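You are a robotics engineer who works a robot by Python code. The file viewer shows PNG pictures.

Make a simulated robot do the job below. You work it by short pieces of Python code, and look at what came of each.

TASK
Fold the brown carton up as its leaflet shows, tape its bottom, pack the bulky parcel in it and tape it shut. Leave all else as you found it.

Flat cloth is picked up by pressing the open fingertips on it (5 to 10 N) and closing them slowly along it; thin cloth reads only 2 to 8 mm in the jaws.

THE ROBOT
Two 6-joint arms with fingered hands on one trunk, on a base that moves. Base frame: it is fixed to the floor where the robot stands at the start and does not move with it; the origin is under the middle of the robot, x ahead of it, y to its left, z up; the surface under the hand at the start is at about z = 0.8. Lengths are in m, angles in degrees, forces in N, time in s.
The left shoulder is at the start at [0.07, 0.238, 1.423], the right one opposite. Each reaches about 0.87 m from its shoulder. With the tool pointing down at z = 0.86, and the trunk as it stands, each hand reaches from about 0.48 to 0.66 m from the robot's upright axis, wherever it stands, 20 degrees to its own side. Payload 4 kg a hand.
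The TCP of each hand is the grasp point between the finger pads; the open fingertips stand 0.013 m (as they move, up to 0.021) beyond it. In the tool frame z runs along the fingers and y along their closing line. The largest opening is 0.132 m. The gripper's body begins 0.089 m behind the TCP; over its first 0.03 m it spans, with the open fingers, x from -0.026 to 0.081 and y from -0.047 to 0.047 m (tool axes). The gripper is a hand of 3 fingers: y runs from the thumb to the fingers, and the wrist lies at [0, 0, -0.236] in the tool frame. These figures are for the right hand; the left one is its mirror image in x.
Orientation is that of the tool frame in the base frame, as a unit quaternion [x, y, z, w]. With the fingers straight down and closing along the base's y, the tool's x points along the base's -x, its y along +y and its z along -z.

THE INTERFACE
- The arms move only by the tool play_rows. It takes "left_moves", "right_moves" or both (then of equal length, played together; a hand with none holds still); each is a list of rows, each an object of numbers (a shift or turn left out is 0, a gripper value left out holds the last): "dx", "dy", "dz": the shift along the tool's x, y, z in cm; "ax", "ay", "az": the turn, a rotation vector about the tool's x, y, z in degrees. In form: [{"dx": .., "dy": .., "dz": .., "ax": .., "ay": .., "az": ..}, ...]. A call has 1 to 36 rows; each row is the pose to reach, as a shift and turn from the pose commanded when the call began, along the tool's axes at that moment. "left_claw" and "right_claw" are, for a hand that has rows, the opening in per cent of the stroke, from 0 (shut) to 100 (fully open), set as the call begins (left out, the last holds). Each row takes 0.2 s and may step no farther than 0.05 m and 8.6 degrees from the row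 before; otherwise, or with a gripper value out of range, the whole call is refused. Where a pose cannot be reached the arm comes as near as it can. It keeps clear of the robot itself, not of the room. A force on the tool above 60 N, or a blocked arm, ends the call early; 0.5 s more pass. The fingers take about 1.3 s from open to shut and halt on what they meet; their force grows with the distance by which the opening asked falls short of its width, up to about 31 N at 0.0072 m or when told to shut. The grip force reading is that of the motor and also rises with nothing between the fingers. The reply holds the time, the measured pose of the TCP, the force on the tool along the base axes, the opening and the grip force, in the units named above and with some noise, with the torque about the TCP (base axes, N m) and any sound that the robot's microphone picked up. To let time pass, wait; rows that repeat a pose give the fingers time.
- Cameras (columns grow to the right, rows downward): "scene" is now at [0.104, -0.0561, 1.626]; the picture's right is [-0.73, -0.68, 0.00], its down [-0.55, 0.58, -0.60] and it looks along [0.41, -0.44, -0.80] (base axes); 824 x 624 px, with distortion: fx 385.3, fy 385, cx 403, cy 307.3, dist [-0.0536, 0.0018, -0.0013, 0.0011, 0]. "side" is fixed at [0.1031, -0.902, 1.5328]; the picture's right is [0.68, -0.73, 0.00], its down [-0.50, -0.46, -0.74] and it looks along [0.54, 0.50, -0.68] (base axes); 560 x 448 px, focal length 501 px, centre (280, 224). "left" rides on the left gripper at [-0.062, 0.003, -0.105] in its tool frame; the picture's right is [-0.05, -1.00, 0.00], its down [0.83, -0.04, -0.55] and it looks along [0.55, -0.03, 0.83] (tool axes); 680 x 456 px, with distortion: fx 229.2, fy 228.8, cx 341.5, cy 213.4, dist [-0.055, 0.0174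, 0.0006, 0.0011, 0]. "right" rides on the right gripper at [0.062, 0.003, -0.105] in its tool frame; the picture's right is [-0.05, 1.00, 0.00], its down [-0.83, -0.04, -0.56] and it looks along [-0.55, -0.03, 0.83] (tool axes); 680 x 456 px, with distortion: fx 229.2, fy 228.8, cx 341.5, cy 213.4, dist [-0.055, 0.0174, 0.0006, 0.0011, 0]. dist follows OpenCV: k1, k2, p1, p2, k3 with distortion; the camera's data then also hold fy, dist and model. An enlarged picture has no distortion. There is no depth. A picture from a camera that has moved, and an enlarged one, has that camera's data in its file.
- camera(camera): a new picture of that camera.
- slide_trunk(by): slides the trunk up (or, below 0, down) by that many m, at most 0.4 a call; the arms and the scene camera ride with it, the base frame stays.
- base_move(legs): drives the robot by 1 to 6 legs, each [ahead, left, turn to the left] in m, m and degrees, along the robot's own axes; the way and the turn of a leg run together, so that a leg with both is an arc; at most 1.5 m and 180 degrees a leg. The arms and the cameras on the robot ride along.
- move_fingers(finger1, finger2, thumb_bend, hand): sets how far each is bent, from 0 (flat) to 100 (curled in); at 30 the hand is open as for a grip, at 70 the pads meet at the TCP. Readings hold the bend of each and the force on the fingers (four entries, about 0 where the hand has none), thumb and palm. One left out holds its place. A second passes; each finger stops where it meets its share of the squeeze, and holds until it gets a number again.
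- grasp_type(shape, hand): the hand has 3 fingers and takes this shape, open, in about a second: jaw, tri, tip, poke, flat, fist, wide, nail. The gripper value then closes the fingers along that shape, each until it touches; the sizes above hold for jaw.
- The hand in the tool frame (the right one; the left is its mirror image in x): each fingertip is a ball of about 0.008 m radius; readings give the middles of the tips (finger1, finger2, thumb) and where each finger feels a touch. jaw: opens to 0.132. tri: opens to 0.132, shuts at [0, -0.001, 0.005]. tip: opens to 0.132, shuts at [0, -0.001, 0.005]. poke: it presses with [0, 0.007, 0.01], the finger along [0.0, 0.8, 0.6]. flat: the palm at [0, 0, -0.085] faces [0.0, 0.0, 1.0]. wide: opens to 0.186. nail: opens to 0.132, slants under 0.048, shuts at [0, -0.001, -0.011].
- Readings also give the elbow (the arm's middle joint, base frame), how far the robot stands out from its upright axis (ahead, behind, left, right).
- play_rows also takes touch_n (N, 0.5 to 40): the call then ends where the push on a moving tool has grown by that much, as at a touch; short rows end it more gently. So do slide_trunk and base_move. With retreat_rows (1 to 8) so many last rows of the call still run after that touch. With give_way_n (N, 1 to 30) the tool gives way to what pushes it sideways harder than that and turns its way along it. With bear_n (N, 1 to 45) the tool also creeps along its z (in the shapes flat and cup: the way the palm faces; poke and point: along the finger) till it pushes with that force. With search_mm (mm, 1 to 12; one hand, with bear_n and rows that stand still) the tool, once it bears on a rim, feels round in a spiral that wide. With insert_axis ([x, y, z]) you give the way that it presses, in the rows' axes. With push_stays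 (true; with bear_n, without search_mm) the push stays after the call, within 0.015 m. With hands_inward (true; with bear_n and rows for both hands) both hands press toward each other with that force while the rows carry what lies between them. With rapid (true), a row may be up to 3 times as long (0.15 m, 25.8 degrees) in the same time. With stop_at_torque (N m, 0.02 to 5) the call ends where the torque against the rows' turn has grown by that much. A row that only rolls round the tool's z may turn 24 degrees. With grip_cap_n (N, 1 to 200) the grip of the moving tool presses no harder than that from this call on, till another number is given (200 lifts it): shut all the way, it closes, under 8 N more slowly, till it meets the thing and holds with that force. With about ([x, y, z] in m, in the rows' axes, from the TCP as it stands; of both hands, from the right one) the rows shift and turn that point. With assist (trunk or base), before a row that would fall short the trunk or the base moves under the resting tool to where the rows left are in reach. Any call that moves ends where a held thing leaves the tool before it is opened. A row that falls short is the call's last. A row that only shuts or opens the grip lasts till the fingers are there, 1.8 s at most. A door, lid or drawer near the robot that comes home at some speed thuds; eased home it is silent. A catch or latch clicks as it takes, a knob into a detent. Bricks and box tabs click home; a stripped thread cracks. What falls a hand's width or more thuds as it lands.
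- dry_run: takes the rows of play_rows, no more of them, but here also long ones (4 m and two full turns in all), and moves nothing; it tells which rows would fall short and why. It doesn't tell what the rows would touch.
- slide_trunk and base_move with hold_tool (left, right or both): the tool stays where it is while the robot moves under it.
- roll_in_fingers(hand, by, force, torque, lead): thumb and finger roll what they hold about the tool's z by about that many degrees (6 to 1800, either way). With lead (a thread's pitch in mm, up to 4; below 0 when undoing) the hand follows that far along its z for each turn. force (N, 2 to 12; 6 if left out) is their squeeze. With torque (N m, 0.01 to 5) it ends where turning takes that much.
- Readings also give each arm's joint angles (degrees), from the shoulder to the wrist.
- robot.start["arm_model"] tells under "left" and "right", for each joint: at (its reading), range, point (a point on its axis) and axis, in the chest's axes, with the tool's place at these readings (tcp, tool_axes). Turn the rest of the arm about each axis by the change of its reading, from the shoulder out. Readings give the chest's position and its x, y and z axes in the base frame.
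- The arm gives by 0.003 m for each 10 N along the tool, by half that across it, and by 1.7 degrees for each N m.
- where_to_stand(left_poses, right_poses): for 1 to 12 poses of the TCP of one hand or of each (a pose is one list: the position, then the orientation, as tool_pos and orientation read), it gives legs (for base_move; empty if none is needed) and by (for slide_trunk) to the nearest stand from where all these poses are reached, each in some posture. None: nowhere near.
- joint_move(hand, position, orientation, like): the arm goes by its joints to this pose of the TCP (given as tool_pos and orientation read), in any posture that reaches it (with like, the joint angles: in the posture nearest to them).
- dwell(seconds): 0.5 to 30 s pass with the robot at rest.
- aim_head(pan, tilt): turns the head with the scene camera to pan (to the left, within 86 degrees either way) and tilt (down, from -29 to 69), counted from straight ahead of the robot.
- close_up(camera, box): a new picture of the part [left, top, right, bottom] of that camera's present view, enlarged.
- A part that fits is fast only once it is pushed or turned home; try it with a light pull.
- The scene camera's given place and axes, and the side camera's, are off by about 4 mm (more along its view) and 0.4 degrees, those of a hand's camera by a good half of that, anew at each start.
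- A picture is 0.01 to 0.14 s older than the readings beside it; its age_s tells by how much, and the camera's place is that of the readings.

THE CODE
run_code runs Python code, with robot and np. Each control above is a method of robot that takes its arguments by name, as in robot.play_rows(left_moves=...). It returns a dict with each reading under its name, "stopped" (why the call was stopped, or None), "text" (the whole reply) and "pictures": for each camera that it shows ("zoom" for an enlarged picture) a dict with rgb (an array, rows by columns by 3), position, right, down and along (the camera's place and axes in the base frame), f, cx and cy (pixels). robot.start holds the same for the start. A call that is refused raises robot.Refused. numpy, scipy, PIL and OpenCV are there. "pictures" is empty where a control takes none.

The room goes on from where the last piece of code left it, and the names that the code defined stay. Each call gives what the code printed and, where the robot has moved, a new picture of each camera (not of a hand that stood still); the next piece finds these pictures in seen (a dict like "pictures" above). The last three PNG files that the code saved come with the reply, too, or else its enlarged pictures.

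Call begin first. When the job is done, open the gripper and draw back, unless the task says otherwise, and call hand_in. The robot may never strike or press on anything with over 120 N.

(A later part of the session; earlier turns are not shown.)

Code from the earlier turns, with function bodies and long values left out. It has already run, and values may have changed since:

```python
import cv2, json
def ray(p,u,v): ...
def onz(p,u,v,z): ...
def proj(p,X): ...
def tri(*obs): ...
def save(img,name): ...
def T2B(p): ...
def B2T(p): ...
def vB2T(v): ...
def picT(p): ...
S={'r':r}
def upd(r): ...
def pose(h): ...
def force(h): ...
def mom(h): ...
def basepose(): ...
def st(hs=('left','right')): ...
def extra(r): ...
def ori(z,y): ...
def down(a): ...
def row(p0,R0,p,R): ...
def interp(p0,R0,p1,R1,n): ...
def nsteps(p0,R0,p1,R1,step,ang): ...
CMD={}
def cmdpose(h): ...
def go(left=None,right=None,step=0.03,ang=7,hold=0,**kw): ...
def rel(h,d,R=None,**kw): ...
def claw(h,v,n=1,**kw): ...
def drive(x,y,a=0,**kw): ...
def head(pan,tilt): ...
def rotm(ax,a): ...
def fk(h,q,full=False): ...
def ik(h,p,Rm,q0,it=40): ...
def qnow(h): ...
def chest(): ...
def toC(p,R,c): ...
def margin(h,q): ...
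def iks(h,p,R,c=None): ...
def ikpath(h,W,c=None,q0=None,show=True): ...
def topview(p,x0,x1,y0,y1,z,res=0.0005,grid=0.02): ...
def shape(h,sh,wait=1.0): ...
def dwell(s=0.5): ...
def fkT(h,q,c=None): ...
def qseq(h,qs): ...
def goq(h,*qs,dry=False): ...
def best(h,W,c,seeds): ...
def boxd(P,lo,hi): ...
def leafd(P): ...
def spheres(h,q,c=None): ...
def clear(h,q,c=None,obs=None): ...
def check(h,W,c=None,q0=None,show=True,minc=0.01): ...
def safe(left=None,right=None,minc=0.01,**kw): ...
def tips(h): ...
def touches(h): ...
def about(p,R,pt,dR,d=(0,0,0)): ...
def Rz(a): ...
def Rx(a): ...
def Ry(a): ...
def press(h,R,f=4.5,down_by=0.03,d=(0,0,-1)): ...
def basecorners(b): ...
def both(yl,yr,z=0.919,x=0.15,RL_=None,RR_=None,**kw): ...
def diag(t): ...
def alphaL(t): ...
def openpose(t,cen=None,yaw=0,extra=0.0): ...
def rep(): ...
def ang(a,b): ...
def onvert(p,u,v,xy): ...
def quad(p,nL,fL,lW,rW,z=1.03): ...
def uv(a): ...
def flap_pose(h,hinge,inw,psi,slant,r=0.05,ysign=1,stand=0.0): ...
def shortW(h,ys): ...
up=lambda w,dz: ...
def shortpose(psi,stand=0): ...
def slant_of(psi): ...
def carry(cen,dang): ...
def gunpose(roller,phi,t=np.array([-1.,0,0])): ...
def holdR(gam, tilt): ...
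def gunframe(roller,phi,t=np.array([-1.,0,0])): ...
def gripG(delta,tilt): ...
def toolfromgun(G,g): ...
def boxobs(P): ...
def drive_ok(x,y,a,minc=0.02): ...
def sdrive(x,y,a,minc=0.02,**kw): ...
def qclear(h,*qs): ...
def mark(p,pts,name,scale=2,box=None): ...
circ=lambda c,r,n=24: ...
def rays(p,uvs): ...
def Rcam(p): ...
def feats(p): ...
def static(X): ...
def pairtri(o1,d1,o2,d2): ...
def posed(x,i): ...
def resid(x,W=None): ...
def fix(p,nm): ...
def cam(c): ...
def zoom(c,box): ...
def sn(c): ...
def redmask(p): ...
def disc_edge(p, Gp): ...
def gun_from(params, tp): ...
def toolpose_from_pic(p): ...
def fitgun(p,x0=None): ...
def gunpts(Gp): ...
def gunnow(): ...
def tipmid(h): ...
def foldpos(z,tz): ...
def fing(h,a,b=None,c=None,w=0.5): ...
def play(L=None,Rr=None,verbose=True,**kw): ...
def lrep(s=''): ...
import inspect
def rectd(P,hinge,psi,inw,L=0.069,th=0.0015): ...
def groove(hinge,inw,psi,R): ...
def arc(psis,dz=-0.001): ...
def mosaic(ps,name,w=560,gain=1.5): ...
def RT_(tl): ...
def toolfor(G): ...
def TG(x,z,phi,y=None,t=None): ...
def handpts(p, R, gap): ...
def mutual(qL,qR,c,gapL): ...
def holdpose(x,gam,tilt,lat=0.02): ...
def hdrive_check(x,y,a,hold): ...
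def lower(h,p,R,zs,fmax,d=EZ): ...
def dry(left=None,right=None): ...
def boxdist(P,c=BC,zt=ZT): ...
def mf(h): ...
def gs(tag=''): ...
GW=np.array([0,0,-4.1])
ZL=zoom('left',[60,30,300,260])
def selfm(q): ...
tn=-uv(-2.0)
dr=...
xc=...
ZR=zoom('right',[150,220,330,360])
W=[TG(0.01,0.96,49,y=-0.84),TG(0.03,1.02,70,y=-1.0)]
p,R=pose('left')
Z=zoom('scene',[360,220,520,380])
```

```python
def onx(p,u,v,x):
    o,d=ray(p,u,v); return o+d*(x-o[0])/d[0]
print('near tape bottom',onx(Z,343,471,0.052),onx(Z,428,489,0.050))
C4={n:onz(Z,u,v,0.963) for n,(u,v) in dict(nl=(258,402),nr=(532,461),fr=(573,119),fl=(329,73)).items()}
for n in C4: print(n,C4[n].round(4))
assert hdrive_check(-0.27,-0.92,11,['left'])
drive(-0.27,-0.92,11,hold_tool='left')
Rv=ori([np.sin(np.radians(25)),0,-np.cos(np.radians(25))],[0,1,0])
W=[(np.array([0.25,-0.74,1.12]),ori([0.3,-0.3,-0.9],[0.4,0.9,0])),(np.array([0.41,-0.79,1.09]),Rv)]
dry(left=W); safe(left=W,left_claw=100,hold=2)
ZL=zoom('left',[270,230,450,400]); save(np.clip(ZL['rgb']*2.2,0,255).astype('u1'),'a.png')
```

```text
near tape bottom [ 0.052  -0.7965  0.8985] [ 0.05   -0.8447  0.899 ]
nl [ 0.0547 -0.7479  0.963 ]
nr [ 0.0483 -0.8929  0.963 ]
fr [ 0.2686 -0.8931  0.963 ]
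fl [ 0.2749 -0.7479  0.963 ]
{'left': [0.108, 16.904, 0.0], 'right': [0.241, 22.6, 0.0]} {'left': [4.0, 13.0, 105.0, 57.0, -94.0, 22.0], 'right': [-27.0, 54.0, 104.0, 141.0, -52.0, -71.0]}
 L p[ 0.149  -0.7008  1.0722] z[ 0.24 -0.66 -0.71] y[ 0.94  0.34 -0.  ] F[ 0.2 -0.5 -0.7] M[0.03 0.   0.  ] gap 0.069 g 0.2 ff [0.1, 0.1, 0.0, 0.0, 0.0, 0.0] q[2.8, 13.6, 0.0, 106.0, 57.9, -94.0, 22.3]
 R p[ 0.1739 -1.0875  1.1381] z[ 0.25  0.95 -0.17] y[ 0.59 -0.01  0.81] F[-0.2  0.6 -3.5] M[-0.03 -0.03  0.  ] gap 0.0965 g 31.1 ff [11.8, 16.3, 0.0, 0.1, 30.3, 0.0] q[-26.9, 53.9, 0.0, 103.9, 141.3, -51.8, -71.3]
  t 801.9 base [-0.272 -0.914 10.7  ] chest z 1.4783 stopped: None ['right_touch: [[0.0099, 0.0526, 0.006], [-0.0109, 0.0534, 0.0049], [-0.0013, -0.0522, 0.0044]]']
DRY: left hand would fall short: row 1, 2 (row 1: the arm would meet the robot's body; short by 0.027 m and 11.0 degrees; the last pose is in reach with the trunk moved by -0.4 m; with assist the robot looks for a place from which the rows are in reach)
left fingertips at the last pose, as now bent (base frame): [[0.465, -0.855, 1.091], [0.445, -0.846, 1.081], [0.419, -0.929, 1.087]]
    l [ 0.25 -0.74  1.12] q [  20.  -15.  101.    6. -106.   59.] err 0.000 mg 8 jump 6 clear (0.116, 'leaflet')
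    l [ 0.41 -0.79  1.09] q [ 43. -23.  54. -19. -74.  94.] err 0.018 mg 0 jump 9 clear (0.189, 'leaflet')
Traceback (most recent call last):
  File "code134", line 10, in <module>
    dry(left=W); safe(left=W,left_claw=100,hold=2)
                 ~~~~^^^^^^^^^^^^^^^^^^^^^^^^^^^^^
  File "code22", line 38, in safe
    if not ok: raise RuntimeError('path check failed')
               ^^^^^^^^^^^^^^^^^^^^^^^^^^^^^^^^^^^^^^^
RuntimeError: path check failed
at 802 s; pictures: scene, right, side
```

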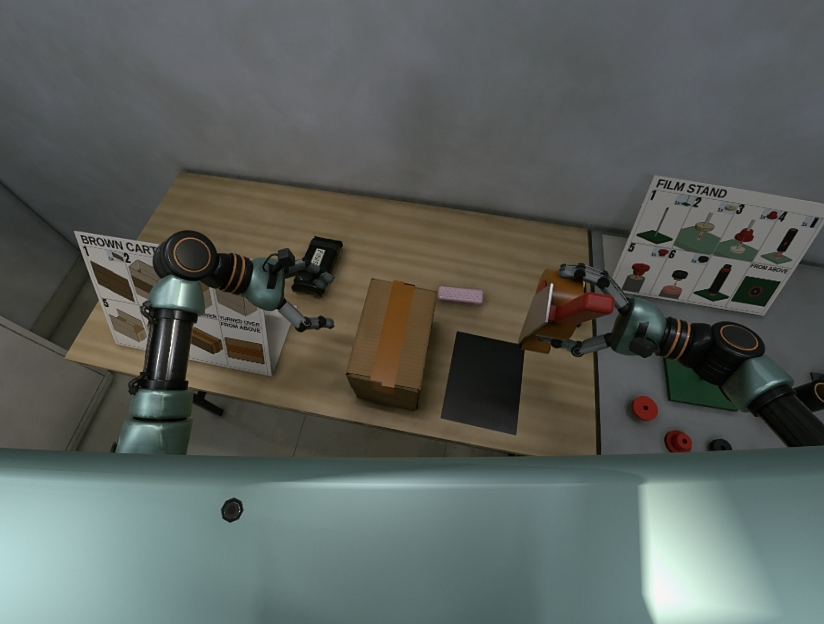

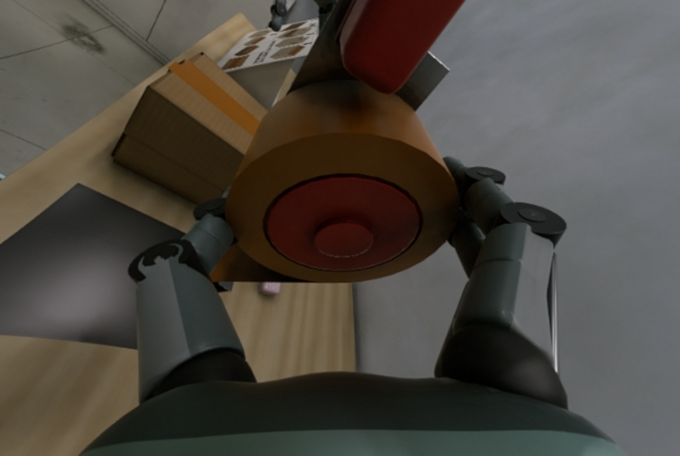

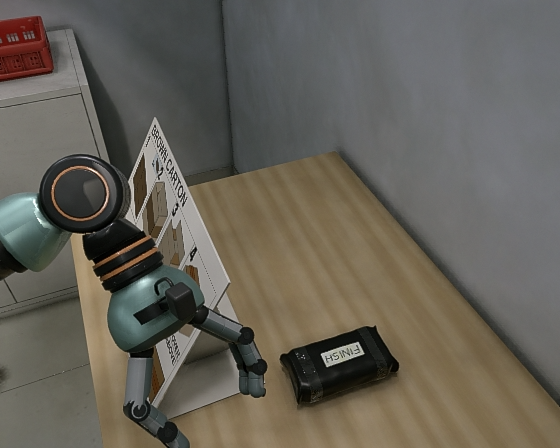

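```python
Rv=ori([np.sin(np.radians(25)),0,-np.cos(np.radians(25))],[0,1,0])
W=[(np.array([0.25,-0.68,1.12]),ori([0.3,-0.3,-0.9],[0.4,0.9,0])),(np.array([0.41,-0.68,1.09]),Rv)]
r=dry(left=W); assert 'every row' in r['text']
safe(left=W,left_claw=100,hold=2)
L1=cam('left'); print(proj(L1,[[0.273,-0.822,0.93]]))
u,v=proj(L1,[[0.273,-0.822,0.93]])[0]
ZL=zoom('left',[u-90,v-70,u+90,v+70]); save(np.clip(ZL['rgb']*2.2,0,255).astype('u1'),'a.png')
```

```text
DRY: every row is in reach
left fingertips at the last pose, as now bent (base frame): [[0.51, -0.754, 1.091], [0.49, -0.745, 1.081], [0.464, -0.828, 1.087]]
    l [ 0.25 -0.68  1.12] q [  22.   -3.  100.   18. -106.   62.] err 0.000 mg 9 jump 5 clear (0.112, 'leaflet')
    l [ 0.41 -0.68  1.09] q [ 42. -13.  59.  -8. -77.  86.] err 0.000 mg 10 jump 7 clear (0.147, 'leaflet')
 L p[ 0.4077 -0.6784  1.0922] z[ 0.43 -0.   -0.9 ] y[-0.  1. -0.] F[-0.3  0.3 -0.1] M[-0.02 -0.02  0.  ] gap 0.132 g 0.1 ff [0.0, 0.0, 0.0, 0.0, 0.0, 0.1] q[41.4, -12.8, 0.0, 61.2, -7.7, -77.9, 85.5]
  t 805.3 base [-0.272 -0.914 10.7  ] chest z 1.4792 stopped: None ['left_mean force: [0.12, -0.17, -0.02]', 'right_mean force: [-0.28, 0.07, -3.77]', 'right_touch: [[0.0106, 0.0519, 0.0062], [-0.0108, 0.0529, 0.0044], [-0.0003, -0.0525, 0.0038]]', "left joints allow a turn about the tool's z of: [250.0, -80.0]"]
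[[442.7812 294.131 ]]
at 805 s; pictures: scene, left, side, a.png
```

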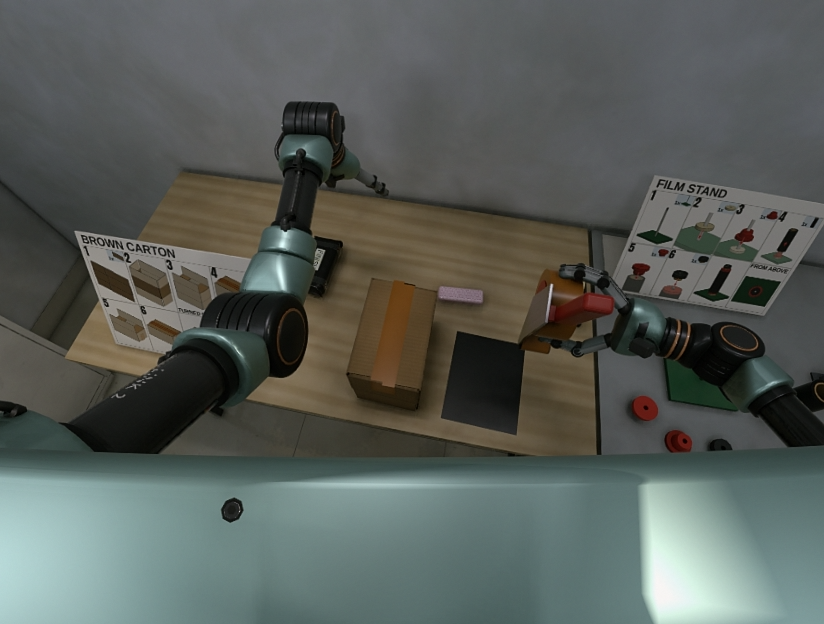

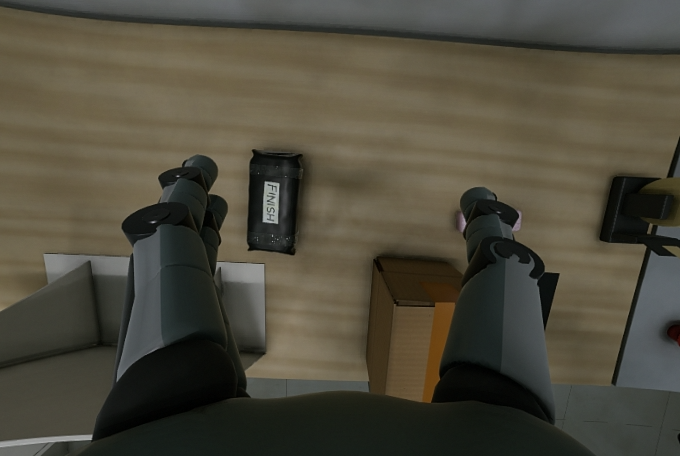

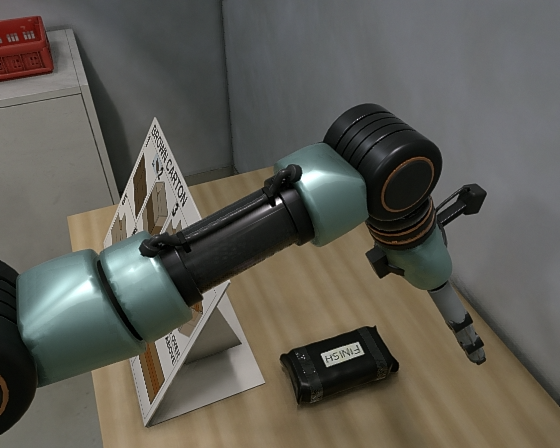

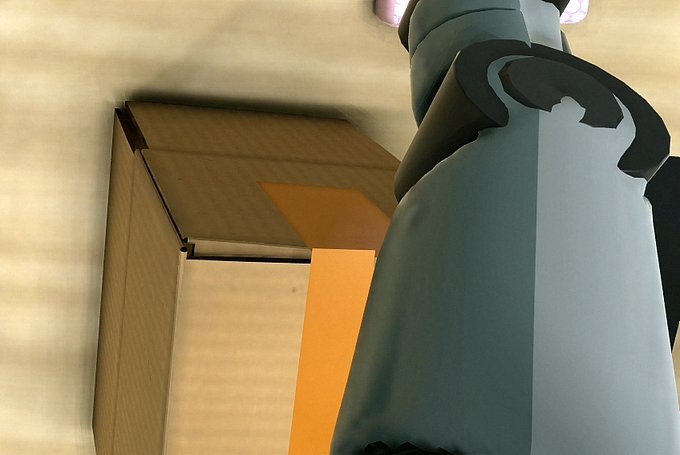

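```python
print('far tape',onx(ZL,257,182,0.2755))
PA=zoom('left',[215,135,335,270]); PB=zoom('side',[265,305,415,425])
save(np.clip(PA['rgb']*2.0,0,255).astype('u1'),'a.png'); save(np.clip(PB['rgb']*2.0,0,255).astype('u1'),'b.png')
```

```text
far tape [ 0.2755 -0.7991  0.8988]
at 805 s; pictures: a.png, b.png
```

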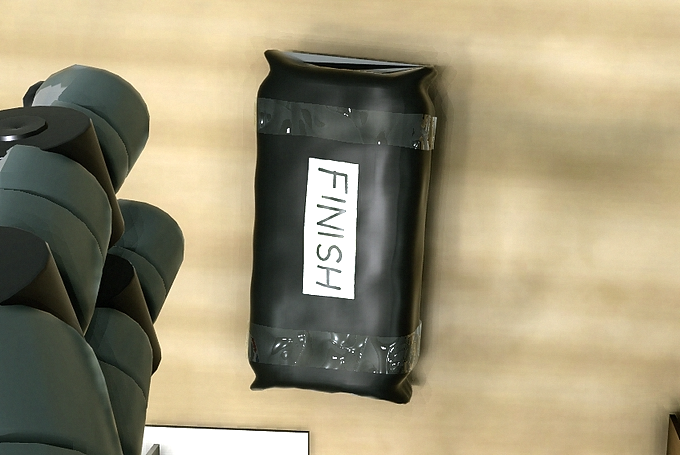

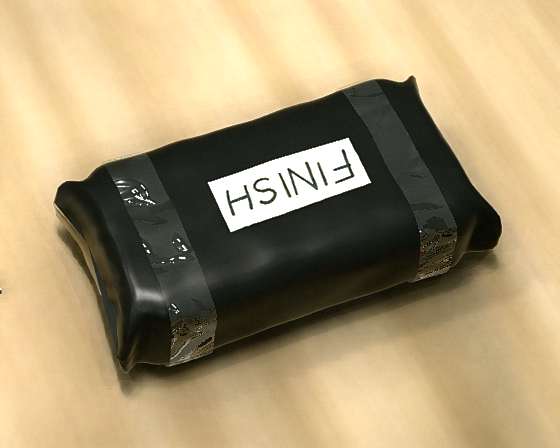

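```python
LB=[tri((PA,*a),(PB,*b)) for a,b in (((309,158),(349,138)),((358,164),(371,183)),((354,299),(229,231)),((302,294),(208,183)))]
for x in LB: print(x[0].round(4),x[1])
LBp=np.array([x[0] for x in LB]); PC=LBp.mean(0); d=(LBp[0]+LBp[1]-LBp[2]-LBp[3]); print(PC,np.degrees(np.arctan2(d[1],d[0])))
for a,b in (((266,51),(413,76)),((433,67),(499,240)),((405,402),(125,370)),((252,388),(57,195))): print(tri((PA,*a),(PB,*b)))
for uv_ in ((256,120),(250,345),(436,130),(420,345)): print(onz(PA,*uv_,0.825).round(4))
# flip search
def flipR(roll,beta=0):
    # beta: tool pitched up before the flip; roll about the table x axis
    R0=ori([np.cos(np.radians(beta)),0,np.sin(np.radians(beta))],[0,-1,0])
    return Rx(roll)*R0
for ys in (1,-1):
    R=ori([1,0,0],[0,ys,0]); print(ys,'camera offset',R.apply([-0.062,0,0]).round(3))
```

```text
[ 0.4106 -0.5594  0.8454] [0.0011, 0.0011]
[ 0.4087 -0.5821  0.8441] [0.0009, 0.0009]
[ 0.3428 -0.5808  0.8458] [0.0006, 0.0006]
[ 0.3445 -0.5564  0.8462] [0.0014, 0.0014]
[ 0.3767 -0.5697  0.8454] -1.920316751159175
(array([ 0.4605, -0.5334,  0.8297]), [0.0006, 0.0006])
(array([ 0.4589, -0.612 ,  0.8129]), [0.0008, 0.0008])
(array([ 0.2835, -0.6046,  0.8197]), [0.0036, 0.0036])
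(array([ 0.2889, -0.5241,  0.8252]), [0.0022, 0.0022])
[ 0.427  -0.5258  0.825 ]
[ 0.3112 -0.5211  0.825 ]
[ 0.4265 -0.6154  0.825 ]
[ 0.315  -0.6095  0.825 ]
1 camera offset [0.    0.    0.062]
-1 camera offset [ 0.     0.    -0.062]
at 805 s; pictures: none, as the robot has not moved
```

```python
go(left=pose('left'),left_claw=64,hold=5,verbose=False); print(S['r']['left_finger_gap'],S['r']['left_fingertips'])
L2=cam('left'); p,R=pose('left')
def planeview(pic,p,R,xpl,ys=(-0.1,0.1),zs=(-0.11,0.03),res=0.00025):
    Y,Zz=np.meshgrid(np.arange(ys[1],ys[0],-res),np.arange(zs[1],zs[0],-res))
    P=p+R.apply(np.stack([np.full(Y.size,xpl),Y.ravel(),Zz.ravel()],1))
    uv_=proj(pic,P).astype('f4'); im=cv2.remap(pic['rgb'],uv_[:,0].reshape(Y.shape),uv_[:,1].reshape(Y.shape),cv2.INTER_CUBIC)
    im=np.clip(im*2.0,0,255).astype('u1')
    for g in np.arange(-0.1,0.1,0.01):
        j=int(round((ys[1]-g)/res)); cv2.line(im,(j,0),(j,im.shape[0]),(0,255,255),1); cv2.putText(im,'%d'%round(g*1000),(j+1,10),0,0.35,(255,255,255),1)
    for g in np.arange(-0.1,0.03,0.02):
        i=int(round((zs[1]-g)/res)); cv2.line(im,(0,i),(im.shape[1],i),(0,255,255),1); cv2.putText(im,'%d'%round(g*1000),(0,i-2),0,0.35,(255,255,255),1)
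    return im
save(planeview(L2,p,R,-0.016),'a.png'); save(planeview(L2,p,R,-0.005),'b.png')
```

```text
0.0843 [[-0.0121, 0.05, 0.0065], [0.0119, 0.0502, 0.0049], [0.0005, -0.0518, 0.0042]]
at 808 s; pictures: scene, left, side, a.png, b.png
```

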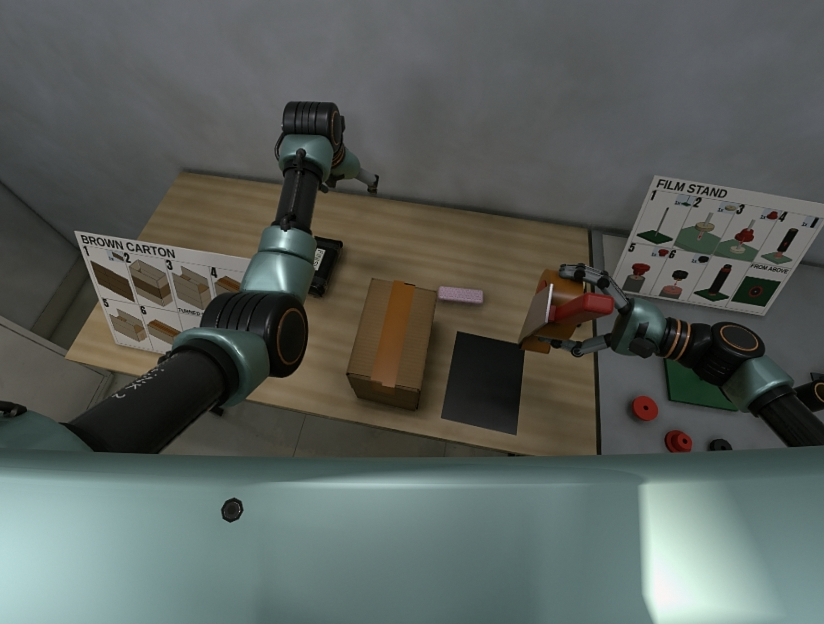

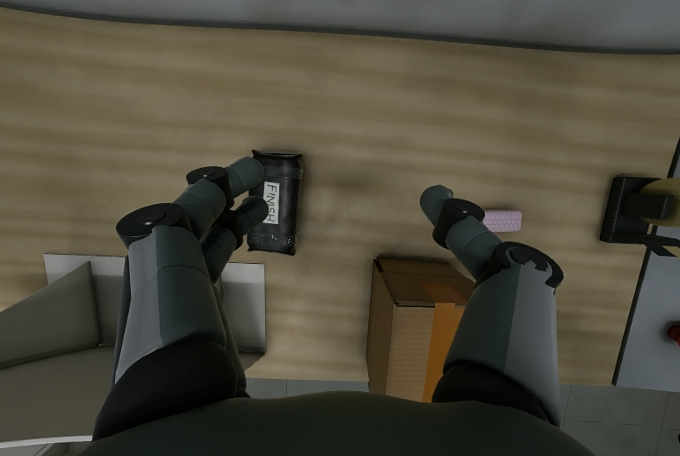

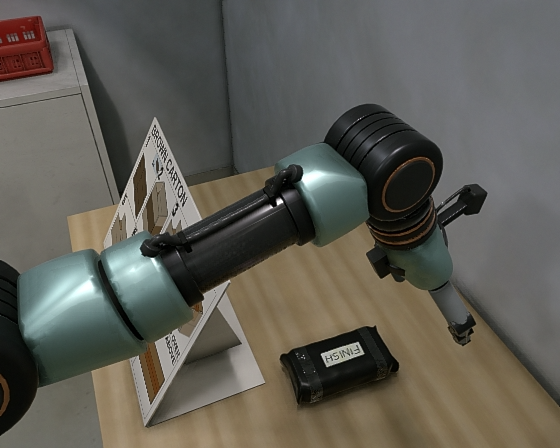

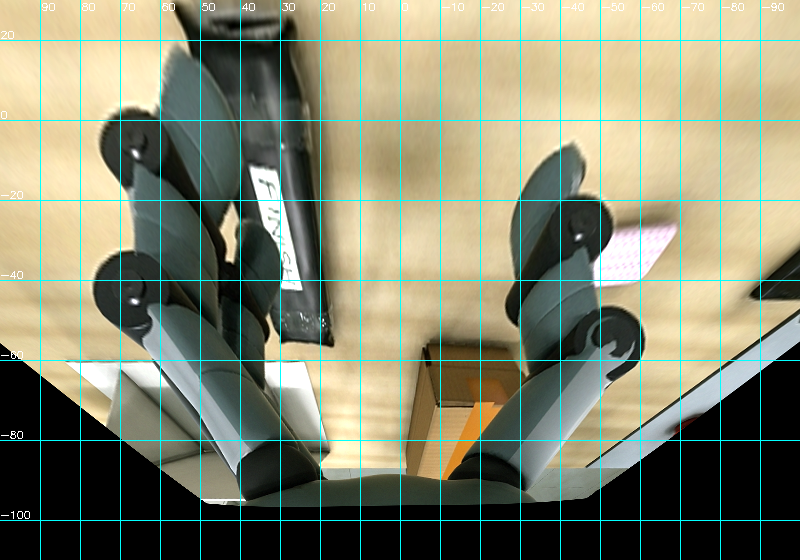

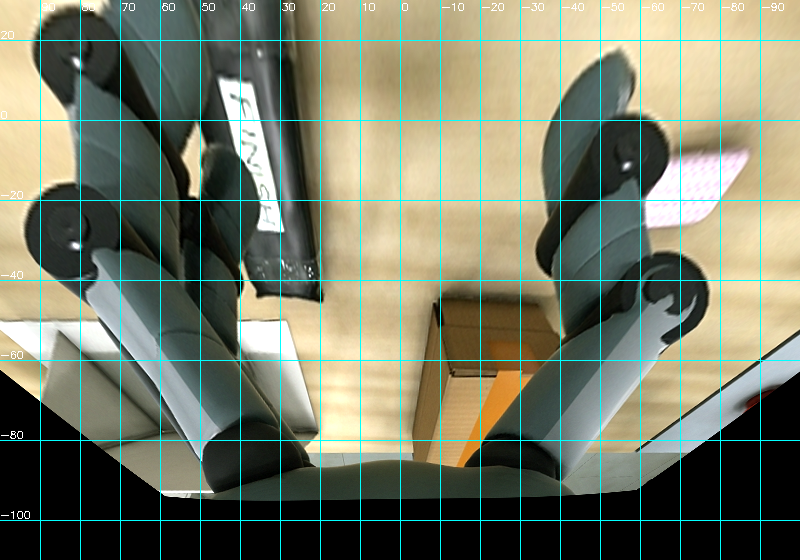

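```python
BCx,BCy=0.1616,-0.8205
def flipW(sg,beta=0,yaw=0):
    R0=ori([np.cos(np.radians(beta)),0,np.sin(np.radians(beta))],[0,-1,0])
    g=np.array([0.068,BCy,0.90])
    W=[(g+[-0.06,0,0],R0),(g,R0),(g+[0,0,0.06],R0)]
    W+=[(g+[0,0,0.06],Rx(sg*a)*R0) for a in (45,90,135,180)]
    W+=[(np.array([0.068,BCy,0.864]),Rx(180)*R0),(np.array([0.0,BCy,0.875]),Rx(180)*R0)]
    return W
seeds=[[0,20,90,0,0,q6] for q6 in (-140,-50,50,140)]+[[-10,20,60,90,40,q6] for q6 in (-140,-50,50,140)]+[[-10,20,60,-90,40,q6] for q6 in (-140,-50,50,140)]+[[-10,10,60,0,40,q6] for q6 in (-140,-50,50,140)]
res=[]
for x in (-0.62,-0.52):
  for y in (-1.12,-1.04):
    for cz in (1.25,1.36,1.478):
      for sg in (1,-1):
        c=[x,y,cz,0]; b=best('left',flipW(sg),c,seeds)
        if b: res.append((c,sg,b[0],min(selfm(q) for q in b[1]),min(abs(q[4]) for q in b[1]),b[1][1].round(0),b[1][-2].round(0)))
[print(r[:2],np.round(r[2:5],0),r[5],r[6]) for r in sorted(res,key=lambda r:min(r[2],r[3],r[4]),reverse=True)[:10]];
```

```text
([-0.62, -1.12, 1.36, 0], -1) [27. 16. 12.] [ 15.   6.  50.  -4.  25. -80.] [23.  6. 29. -4. 38. 98.]
([-0.52, -1.12, 1.36, 0], -1) [30. 15. 10.] [ -5.   8.  74.   2.  21. -84.] [-1.  7. 62.  0. 29. 97.]
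([-0.62, -1.04, 1.36, 0], -1) [21.  6. 11.] [ 14.  -2.  51.   1.  24. -93.] [22. -2. 32.  1. 36. 87.]
([-0.52, -1.04, 1.36, 0], -1) [20.  5.  9.] [ -6.  -3.  75.  -1.  21. -92.] [-2. -2. 64. -0. 28. 88.]
([-0.52, -1.12, 1.25, 0], -1) [33. 18.  2.] [ -11.   12.  100. -113.   -2.   35.] [-10.  10.  92.  14.   8.  86.]
([-0.62, -1.12, 1.25, 0], -1) [31. 18.  1.] [  7.   9.  81. -30.   2. -52.] [  9.   8.  73.  -8.   9. 105.]
([-0.62, -1.04, 1.25, 0], -1) [20.  4.  0.] [   7.   -3.   82.   18.    1. -111.] [ 8. -2. 74.  3.  8. 85.]
at 808 s; pictures: none, as the robot has not moved
```

```python
W=[(np.array([0.25,-0.66,1.17]),ori([0.64,0,-0.77],[0,1,0]))]
r=dry(left=W); assert 'every row' in r['text']; safe(left=W,verbose=False)
assert hdrive_check(-0.52,-1.12,0,[])
drive(-0.52,-1.12,0)
head(15,52)
c=chest(); c[2]=1.39
print([clear(h,qnow(h),c) for h in ('left','right')], gunpts(gunnow()).min(0).round(3), gunpts(gunnow()).max(0).round(3))
b=best('left',flipW(-1),c,[[-5,8,74,2,21,-84]]); print(b[0]); [print(q.round(0)) for q in b[1]]
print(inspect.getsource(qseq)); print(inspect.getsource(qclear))
```

```text
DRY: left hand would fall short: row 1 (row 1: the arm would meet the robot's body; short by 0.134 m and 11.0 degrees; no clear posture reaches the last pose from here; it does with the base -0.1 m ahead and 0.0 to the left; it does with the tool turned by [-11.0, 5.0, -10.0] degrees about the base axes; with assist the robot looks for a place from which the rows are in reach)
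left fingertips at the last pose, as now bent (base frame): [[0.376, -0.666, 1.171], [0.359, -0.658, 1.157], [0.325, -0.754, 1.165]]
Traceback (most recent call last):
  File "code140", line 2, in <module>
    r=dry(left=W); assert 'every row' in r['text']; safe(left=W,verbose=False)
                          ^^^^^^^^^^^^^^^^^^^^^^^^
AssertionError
at 808 s; pictures: scene, side
```

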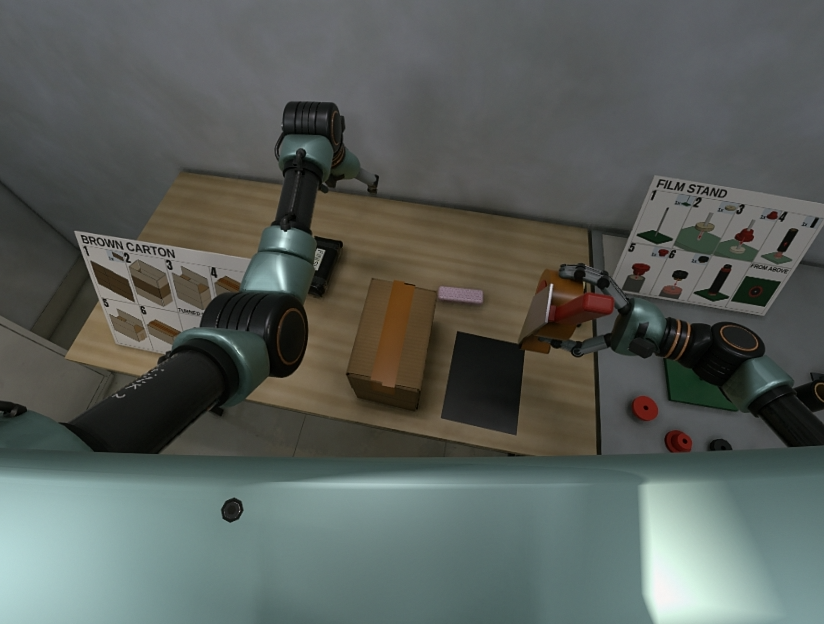

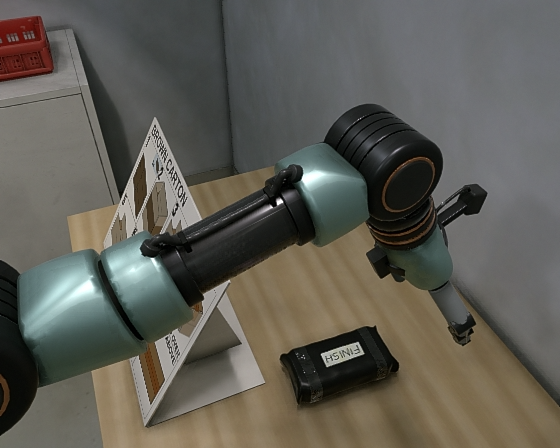

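```python
assert hdrive_check(-0.52,-1.12,0,[])
drive(-0.52,-1.12,0)
head(15,52)
c=chest(); c[2]=1.39
print([clear(h,qnow(h),c) for h in ('left','right')], gunpts(gunnow()).min(0).round(3), gunpts(gunnow()).max(0).round(3))
b=best('left',flipW(-1),c,[[-5,8,74,2,21,-84]]); print(b[0]); [print(q.round(0)) for q in b[1]]
```

```text
{'left': [0.188, 10.2, 0.0], 'right': [0.243, 22.5, 0.0]} {'left': [41.0, -13.0, 61.0, -8.0, -78.0, 86.0], 'right': [-27.0, 54.0, 104.0, 142.0, -52.0, -71.0]}
 L p[ 0.1947 -1.0198  1.0924] z[ 0.42 -0.08 -0.9 ] y[0.19 0.98 0.  ] F[ 0.4 -0.1  0.4] M[ 0.01 -0.   -0.01] gap 0.0844 g 0.0 ff [0.1, 0.0, 0.1, 0.0, 0.1, 0.0] q[41.4, -12.8, 0.0, 61.1, -7.7, -77.9, 85.5]
 R p[-0.1149 -1.3759  1.1378] z[ 0.43  0.89 -0.17] y[ 0.57 -0.12  0.81] F[ 0.9 -0.3 -4. ] M[-0.01 -0.    0.  ] gap 0.0965 g 31.1 ff [11.9, 16.3, 0.0, 0.0, 30.9, 0.0] q[-27.1, 54.1, 0.0, 104.0, 141.4, -51.7, -71.4]
  t 811.1 base [-0.52  -1.121 -0.5  ] chest z 1.4784 stopped: None ['right_touch: [[0.0102, 0.0512, 0.0063], [-0.0102, 0.0533, 0.0045], [-0.0009, -0.0522, 0.0038]]']
[(0.27, 'table'), (0.268, 'grey')] [-0.21  -1.406  1.005] [-0.054 -1.337  1.308]
30.376272548062218
[-14.   9.  75.   6.  28. -86.]
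[ -3.   8.  65.   2.  28. -84.]
[ -9.  10.  83.   8.  16. -87.]
[ -9.  10.  83.   8.  16. -42.]
[-9. 10. 83.  8. 16.  3.]
[-9. 10. 83.  8. 16. 48.]
[-9. 10. 83.  8. 16. 93.]
[ 2.  7. 51.  0. 36. 97.]
[-12.   8.  68.   4.  34.  95.]
at 812 s; pictures: scene, right, left, side
```

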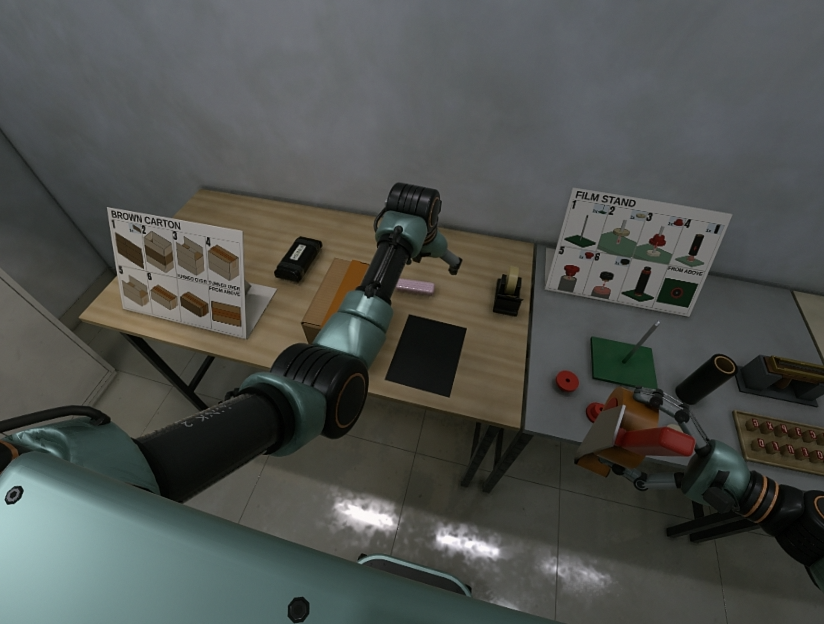

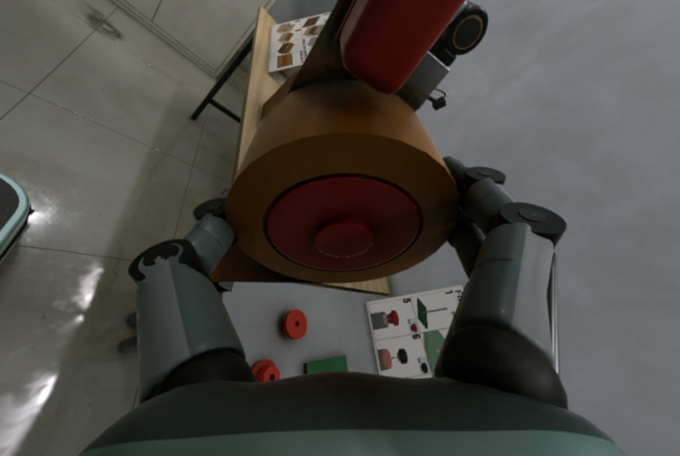

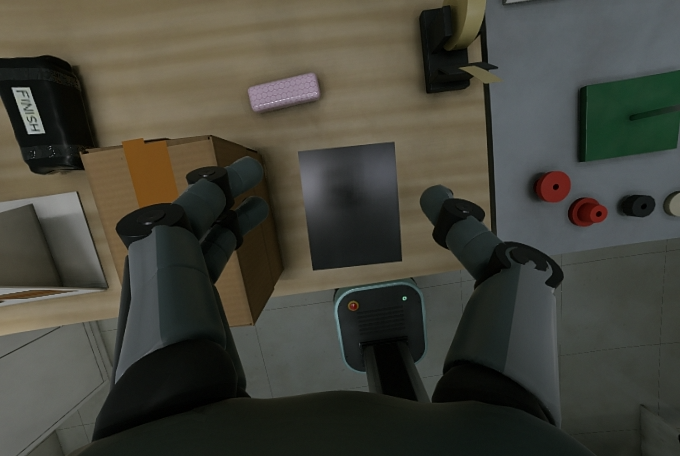

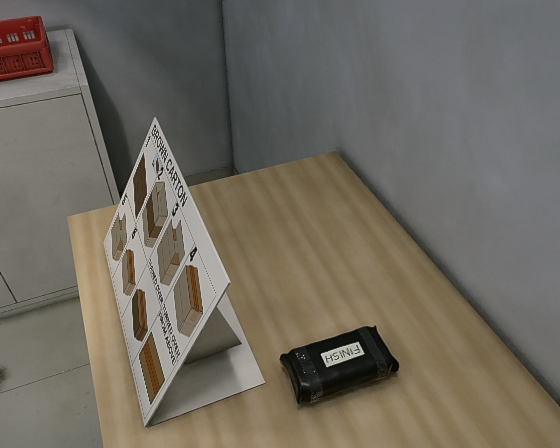

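```python
qA=[-10,8,118,0,-85,60]; qB=[-22,10,110,0,-20,-20]; qC=[-22,10,88,4,24,-86]
seq=qseq('left',[qA,qB,qC]); P=np.array([p for p,R in seq]); print(P[::4].round(3))
dmin=min(boxdist(handpts(p,R,0.085)).min() for p,R in seq); print(dmin,qclear('left',qA,qB,qC))
assert dmin>0.04
goq('left',qA,qB,qC)
```

```text
[[ 0.181 -1.004  1.081]
 [ 0.122 -0.937  1.036]
 [ 0.049 -0.882  1.011]
 [-0.029 -0.846  1.008]
 [-0.057 -0.836  1.012]
 [-0.035 -0.837  1.011]
 [-0.018 -0.839  1.016]
 [-0.007 -0.843  1.024]
 [-0.003 -0.847  1.037]
 [-0.001 -0.849  1.041]
 [-0.001 -0.848  1.033]
 [-0.005 -0.845  1.027]
 [-0.014 -0.841  1.023]]
0.04572308207308717 (0.18, 'table')
 L p[-0.0235 -0.8368  1.0205] z[ 1.   -0.04 -0.  ] y[-0.04 -1.   -0.03] F[-0.2  0.   0.3] M[0.   0.   0.03] gap 0.0844 g 0.1 ff [0.1, 0.0, 0.1, 0.1, 0.0, 0.0] q[-22.0, 9.7, 0.0, 88.3, 3.7, 23.8, -85.9]
  t 824.2 base [-0.52  -1.121 -0.5  ] chest z 1.4777 stopped: None ['right_touch: [[0.0094, 0.0526, 0.0062], [-0.0105, 0.0527, 0.0047], [-0.001, -0.0518, 0.0029]]', "left joints allow a turn about the tool's z of: [80.0, -250.0]"]
at 824 s; pictures: scene, left, side
```

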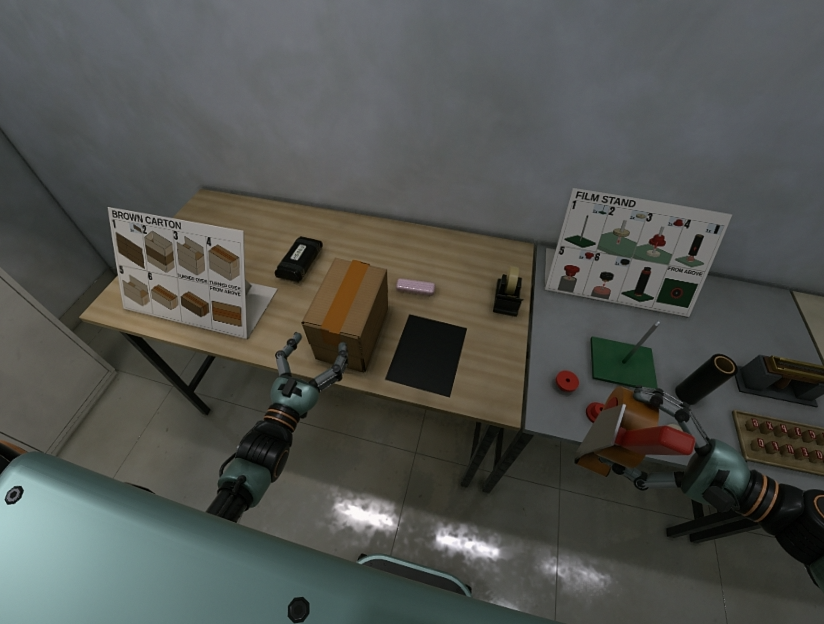

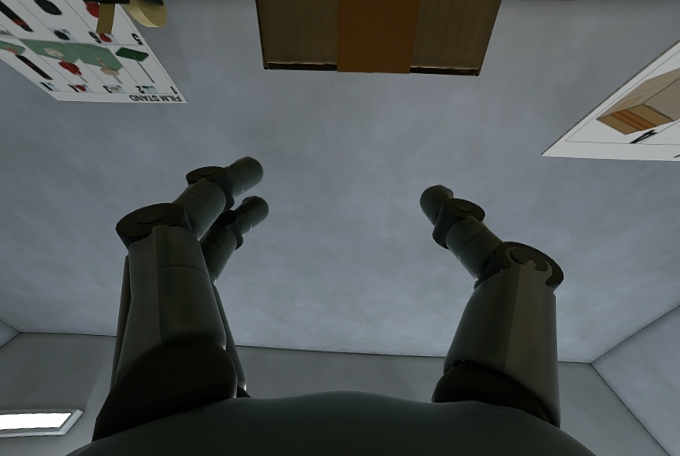

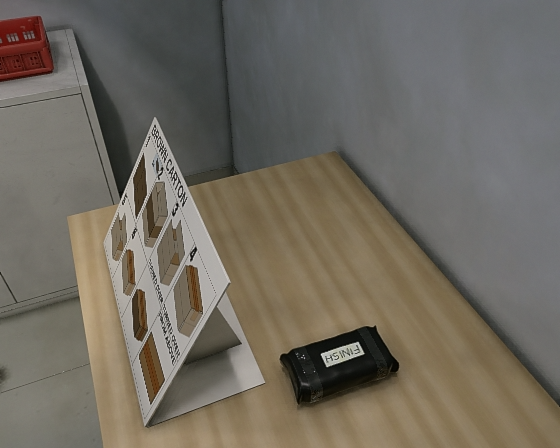

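```python
upd(robot.slide_trunk(by=-0.088)); CMD.clear()
shape('left','wide'); print(S['r']['left_finger_gap'],S['r']['left_fingertips'],S['r']['left_bend'])
RF0=ori([1,0,0],[0,-1,0])
safe(left=(np.array([-0.005,BCy,0.905]),RF0),left_claw=77,hold=5); print(S['r']['left_finger_gap'],S['r']['left_fingertips'],S['r']['left_bend'])
L2=cam('left'); p,R=pose('left')
save(planeview(L2,p,R,-0.021),'a.png'); save(planeview(L2,p,R,-0.009),'b.png')
```

```text
0.1846 [[-0.012, 0.101, -0.0119], [0.0131, 0.1021, -0.0121], [-0.0003, -0.1006, -0.015]] [3.0, 3.0, 0.0]
    l [-0.005 -0.82   0.905] q [-16.   9.  77.   6.  29. -87.] err 0.000 mg 32 jump 5 clear (0.099, 'table')
 L p[-0.0057 -0.8194  0.9059] z[ 1.   -0.01 -0.  ] y[-0.01 -1.    0.  ] F[-0.1  0.5  0.6] M[0.02 0.03 0.03] gap 0.1391 g 0.0 ff [0.0, 0.0, 0.1, 0.0, 0.0, 0.0] q[-16.1, 9.5, 0.0, 77.6, 5.1, 28.3, -85.1]
  t 829.6 base [-0.52  -1.121 -0.5  ] chest z 1.394 stopped: None ['left_mean force: [0.3, -0.07, -0.04]', 'right_mean force: [-0.03, 0.02, -4.07]', 'right_touch: [[0.0103, 0.0511, 0.0061], [-0.0099, 0.0521, 0.0044], [-0.0013, -0.052, 0.0046]]', "left joints allow a turn about the tool's z of: [80.0, -250.0]"]
0.1391 [[-0.0122, 0.0797, 0.0013], [0.012, 0.0786, 0.0018], [0.0004, -0.0808, 0.0009]] [25.0, 26.0, 26.0]
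at 830 s; pictures: scene, right, left, side, a.png, b.png
```

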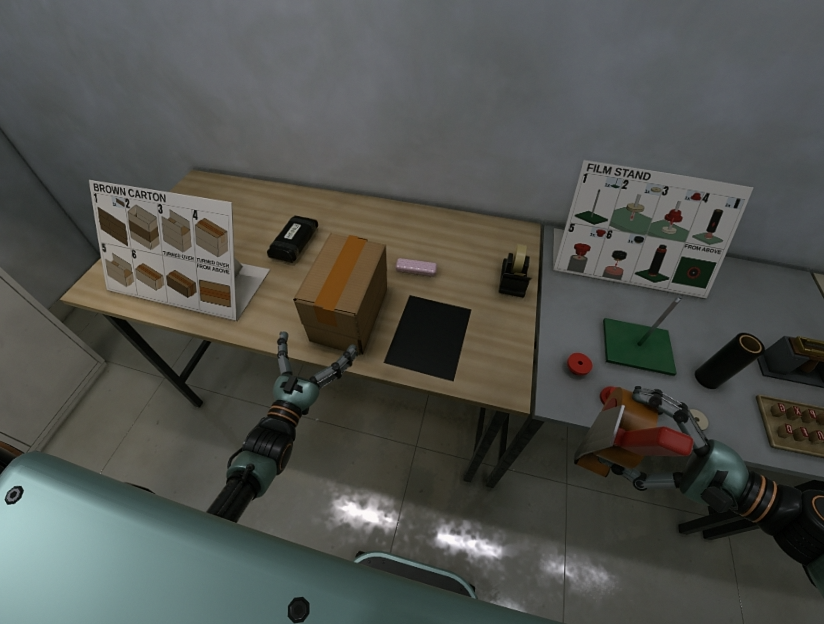

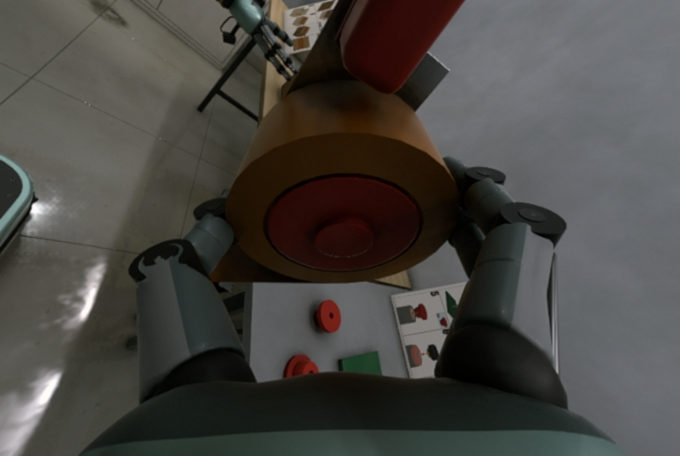

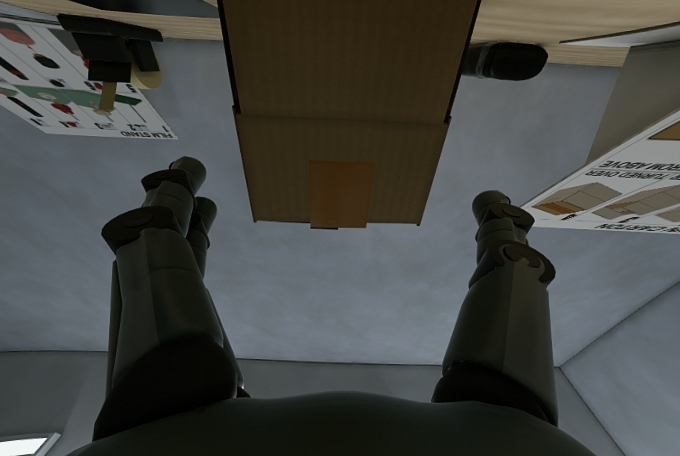

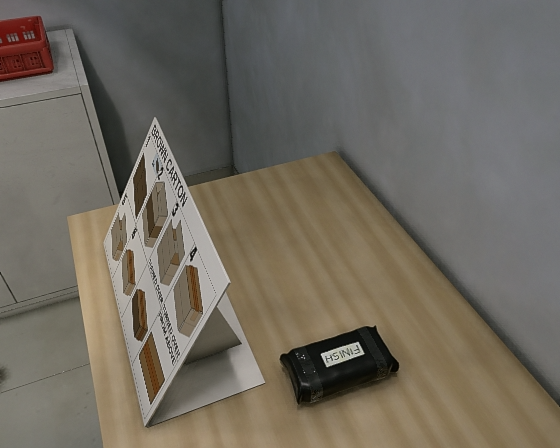

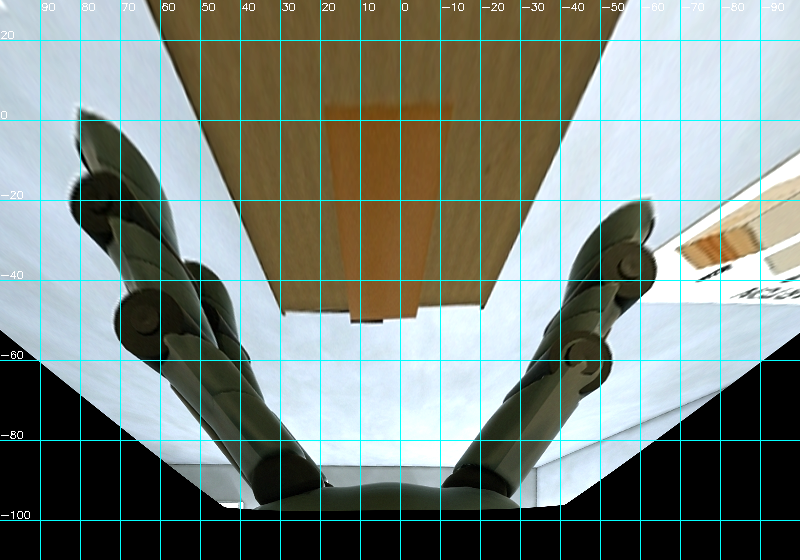

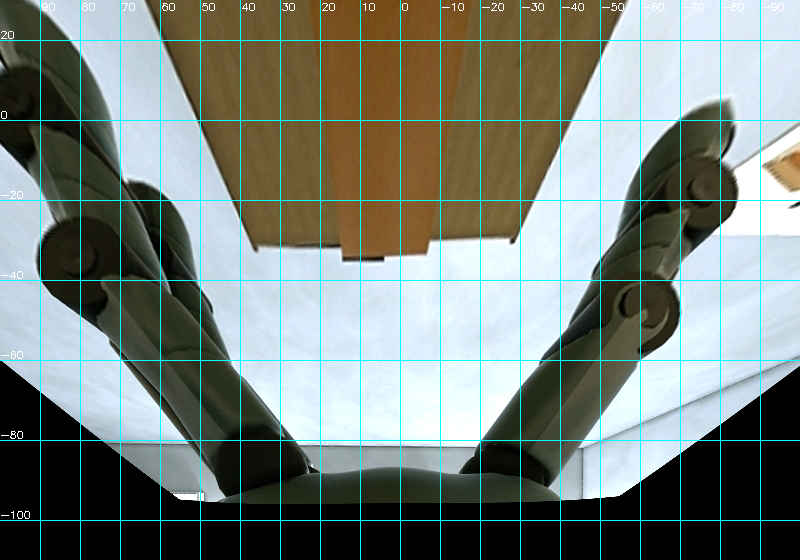

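```python
print(onx(L2,235,113,0.0483),onx(L2,449,122,0.0547))
go(left=(np.array([0.0,BCy,0.905]),RF0),left_claw=92,hold=4,verbose=False)
go(left=(np.array([0.066,BCy,0.905]),RF0),step=0.01,hold=2); print(tips('left').round(4))
go(left=(np.array([0.066,BCy,0.905]),RF0),left_claw=0,grip_cap_n=26,hold=10); print(tips('left').round(4),S['r'].get('left_touch'))
Z=zoom('scene',[260,220,420,400]); save(np.clip(Z['rgb']*1.7,0,255).astype('u1'),'a.png')
```

```text
[ 0.0483 -0.8933  0.8745] [ 0.0547 -0.7498  0.8736]
 L p[ 0.0661 -0.8204  0.9071] z[1. 0. 0.] y[ 0. -1.  0.] F[-0.   0.3 -0.2] M[0.01 0.03 0.  ] gap 0.1697 g 0.1 ff [0.0, 0.1, 0.0, 0.0, 0.1, 0.0] q[-4.0, 8.1, 0.0, 67.0, 2.0, 27.3, -83.6]
  t 832.5 base [-0.52  -1.121 -0.5  ] chest z 1.3936 stopped: None ['left_mean force: [0.48, -0.17, 0.18]', 'right_mean force: [-0.03, -0.08, -4.17]', 'right_touch: [[0.0098, 0.0518, 0.005], [-0.0112, 0.0529, 0.0045], [-0.0011, -0.0519, 0.0047]]', "left joints allow a turn about the tool's z of: [90.0, -250.0]"]
[[ 0.0596 -0.9146  0.8948]
 [ 0.0581 -0.9137  0.9189]
 [ 0.0569 -0.7256  0.9074]]
 L p[ 0.0671 -0.8206  0.9046] z[1. 0. 0.] y[ 0.   -1.   -0.01] F[-0.3 -0.8  0.3] M[-0.01 -0.04  0.08] gap 0.1478 g 26.2 ff [14.0, 14.0, 0.0, 0.1, 28.2, 0.0] q[-3.8, 8.0, 0.0, 66.5, 2.0, 27.3, -84.3]
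  t 834.8 base [-0.52  -1.121 -0.5  ] chest z 1.3936 stopped: None ['left_mean force: [0.16, -0.06, 0.23]', 'left_touch: [[-0.0115, 0.0737, -0.0141], [0.0113, 0.0731, -0.0138], [0.0, -0.0724, -0.0082]]', 'right_mean force: [-0.06, -0.16, -4.15]', 'right_touch: [[0.0097, 0.0519, 0.0058], [-0.0117, 0.0526, 0.0048], [-0.0016, -0.0527, 0.0039]]', "left joints allow a turn about the tool's z of: [90.0, -250.0]"]
[[ 0.0674 -0.9018  0.8921]
 [ 0.0666 -0.9017  0.9163]
 [ 0.0682 -0.7407  0.9058]] [[-0.0115, 0.0737, -0.0141], [0.0113, 0.0731, -0.0138], [0.0, -0.0724, -0.0082]]
at 835 s; pictures: scene, left, side, a.png
```

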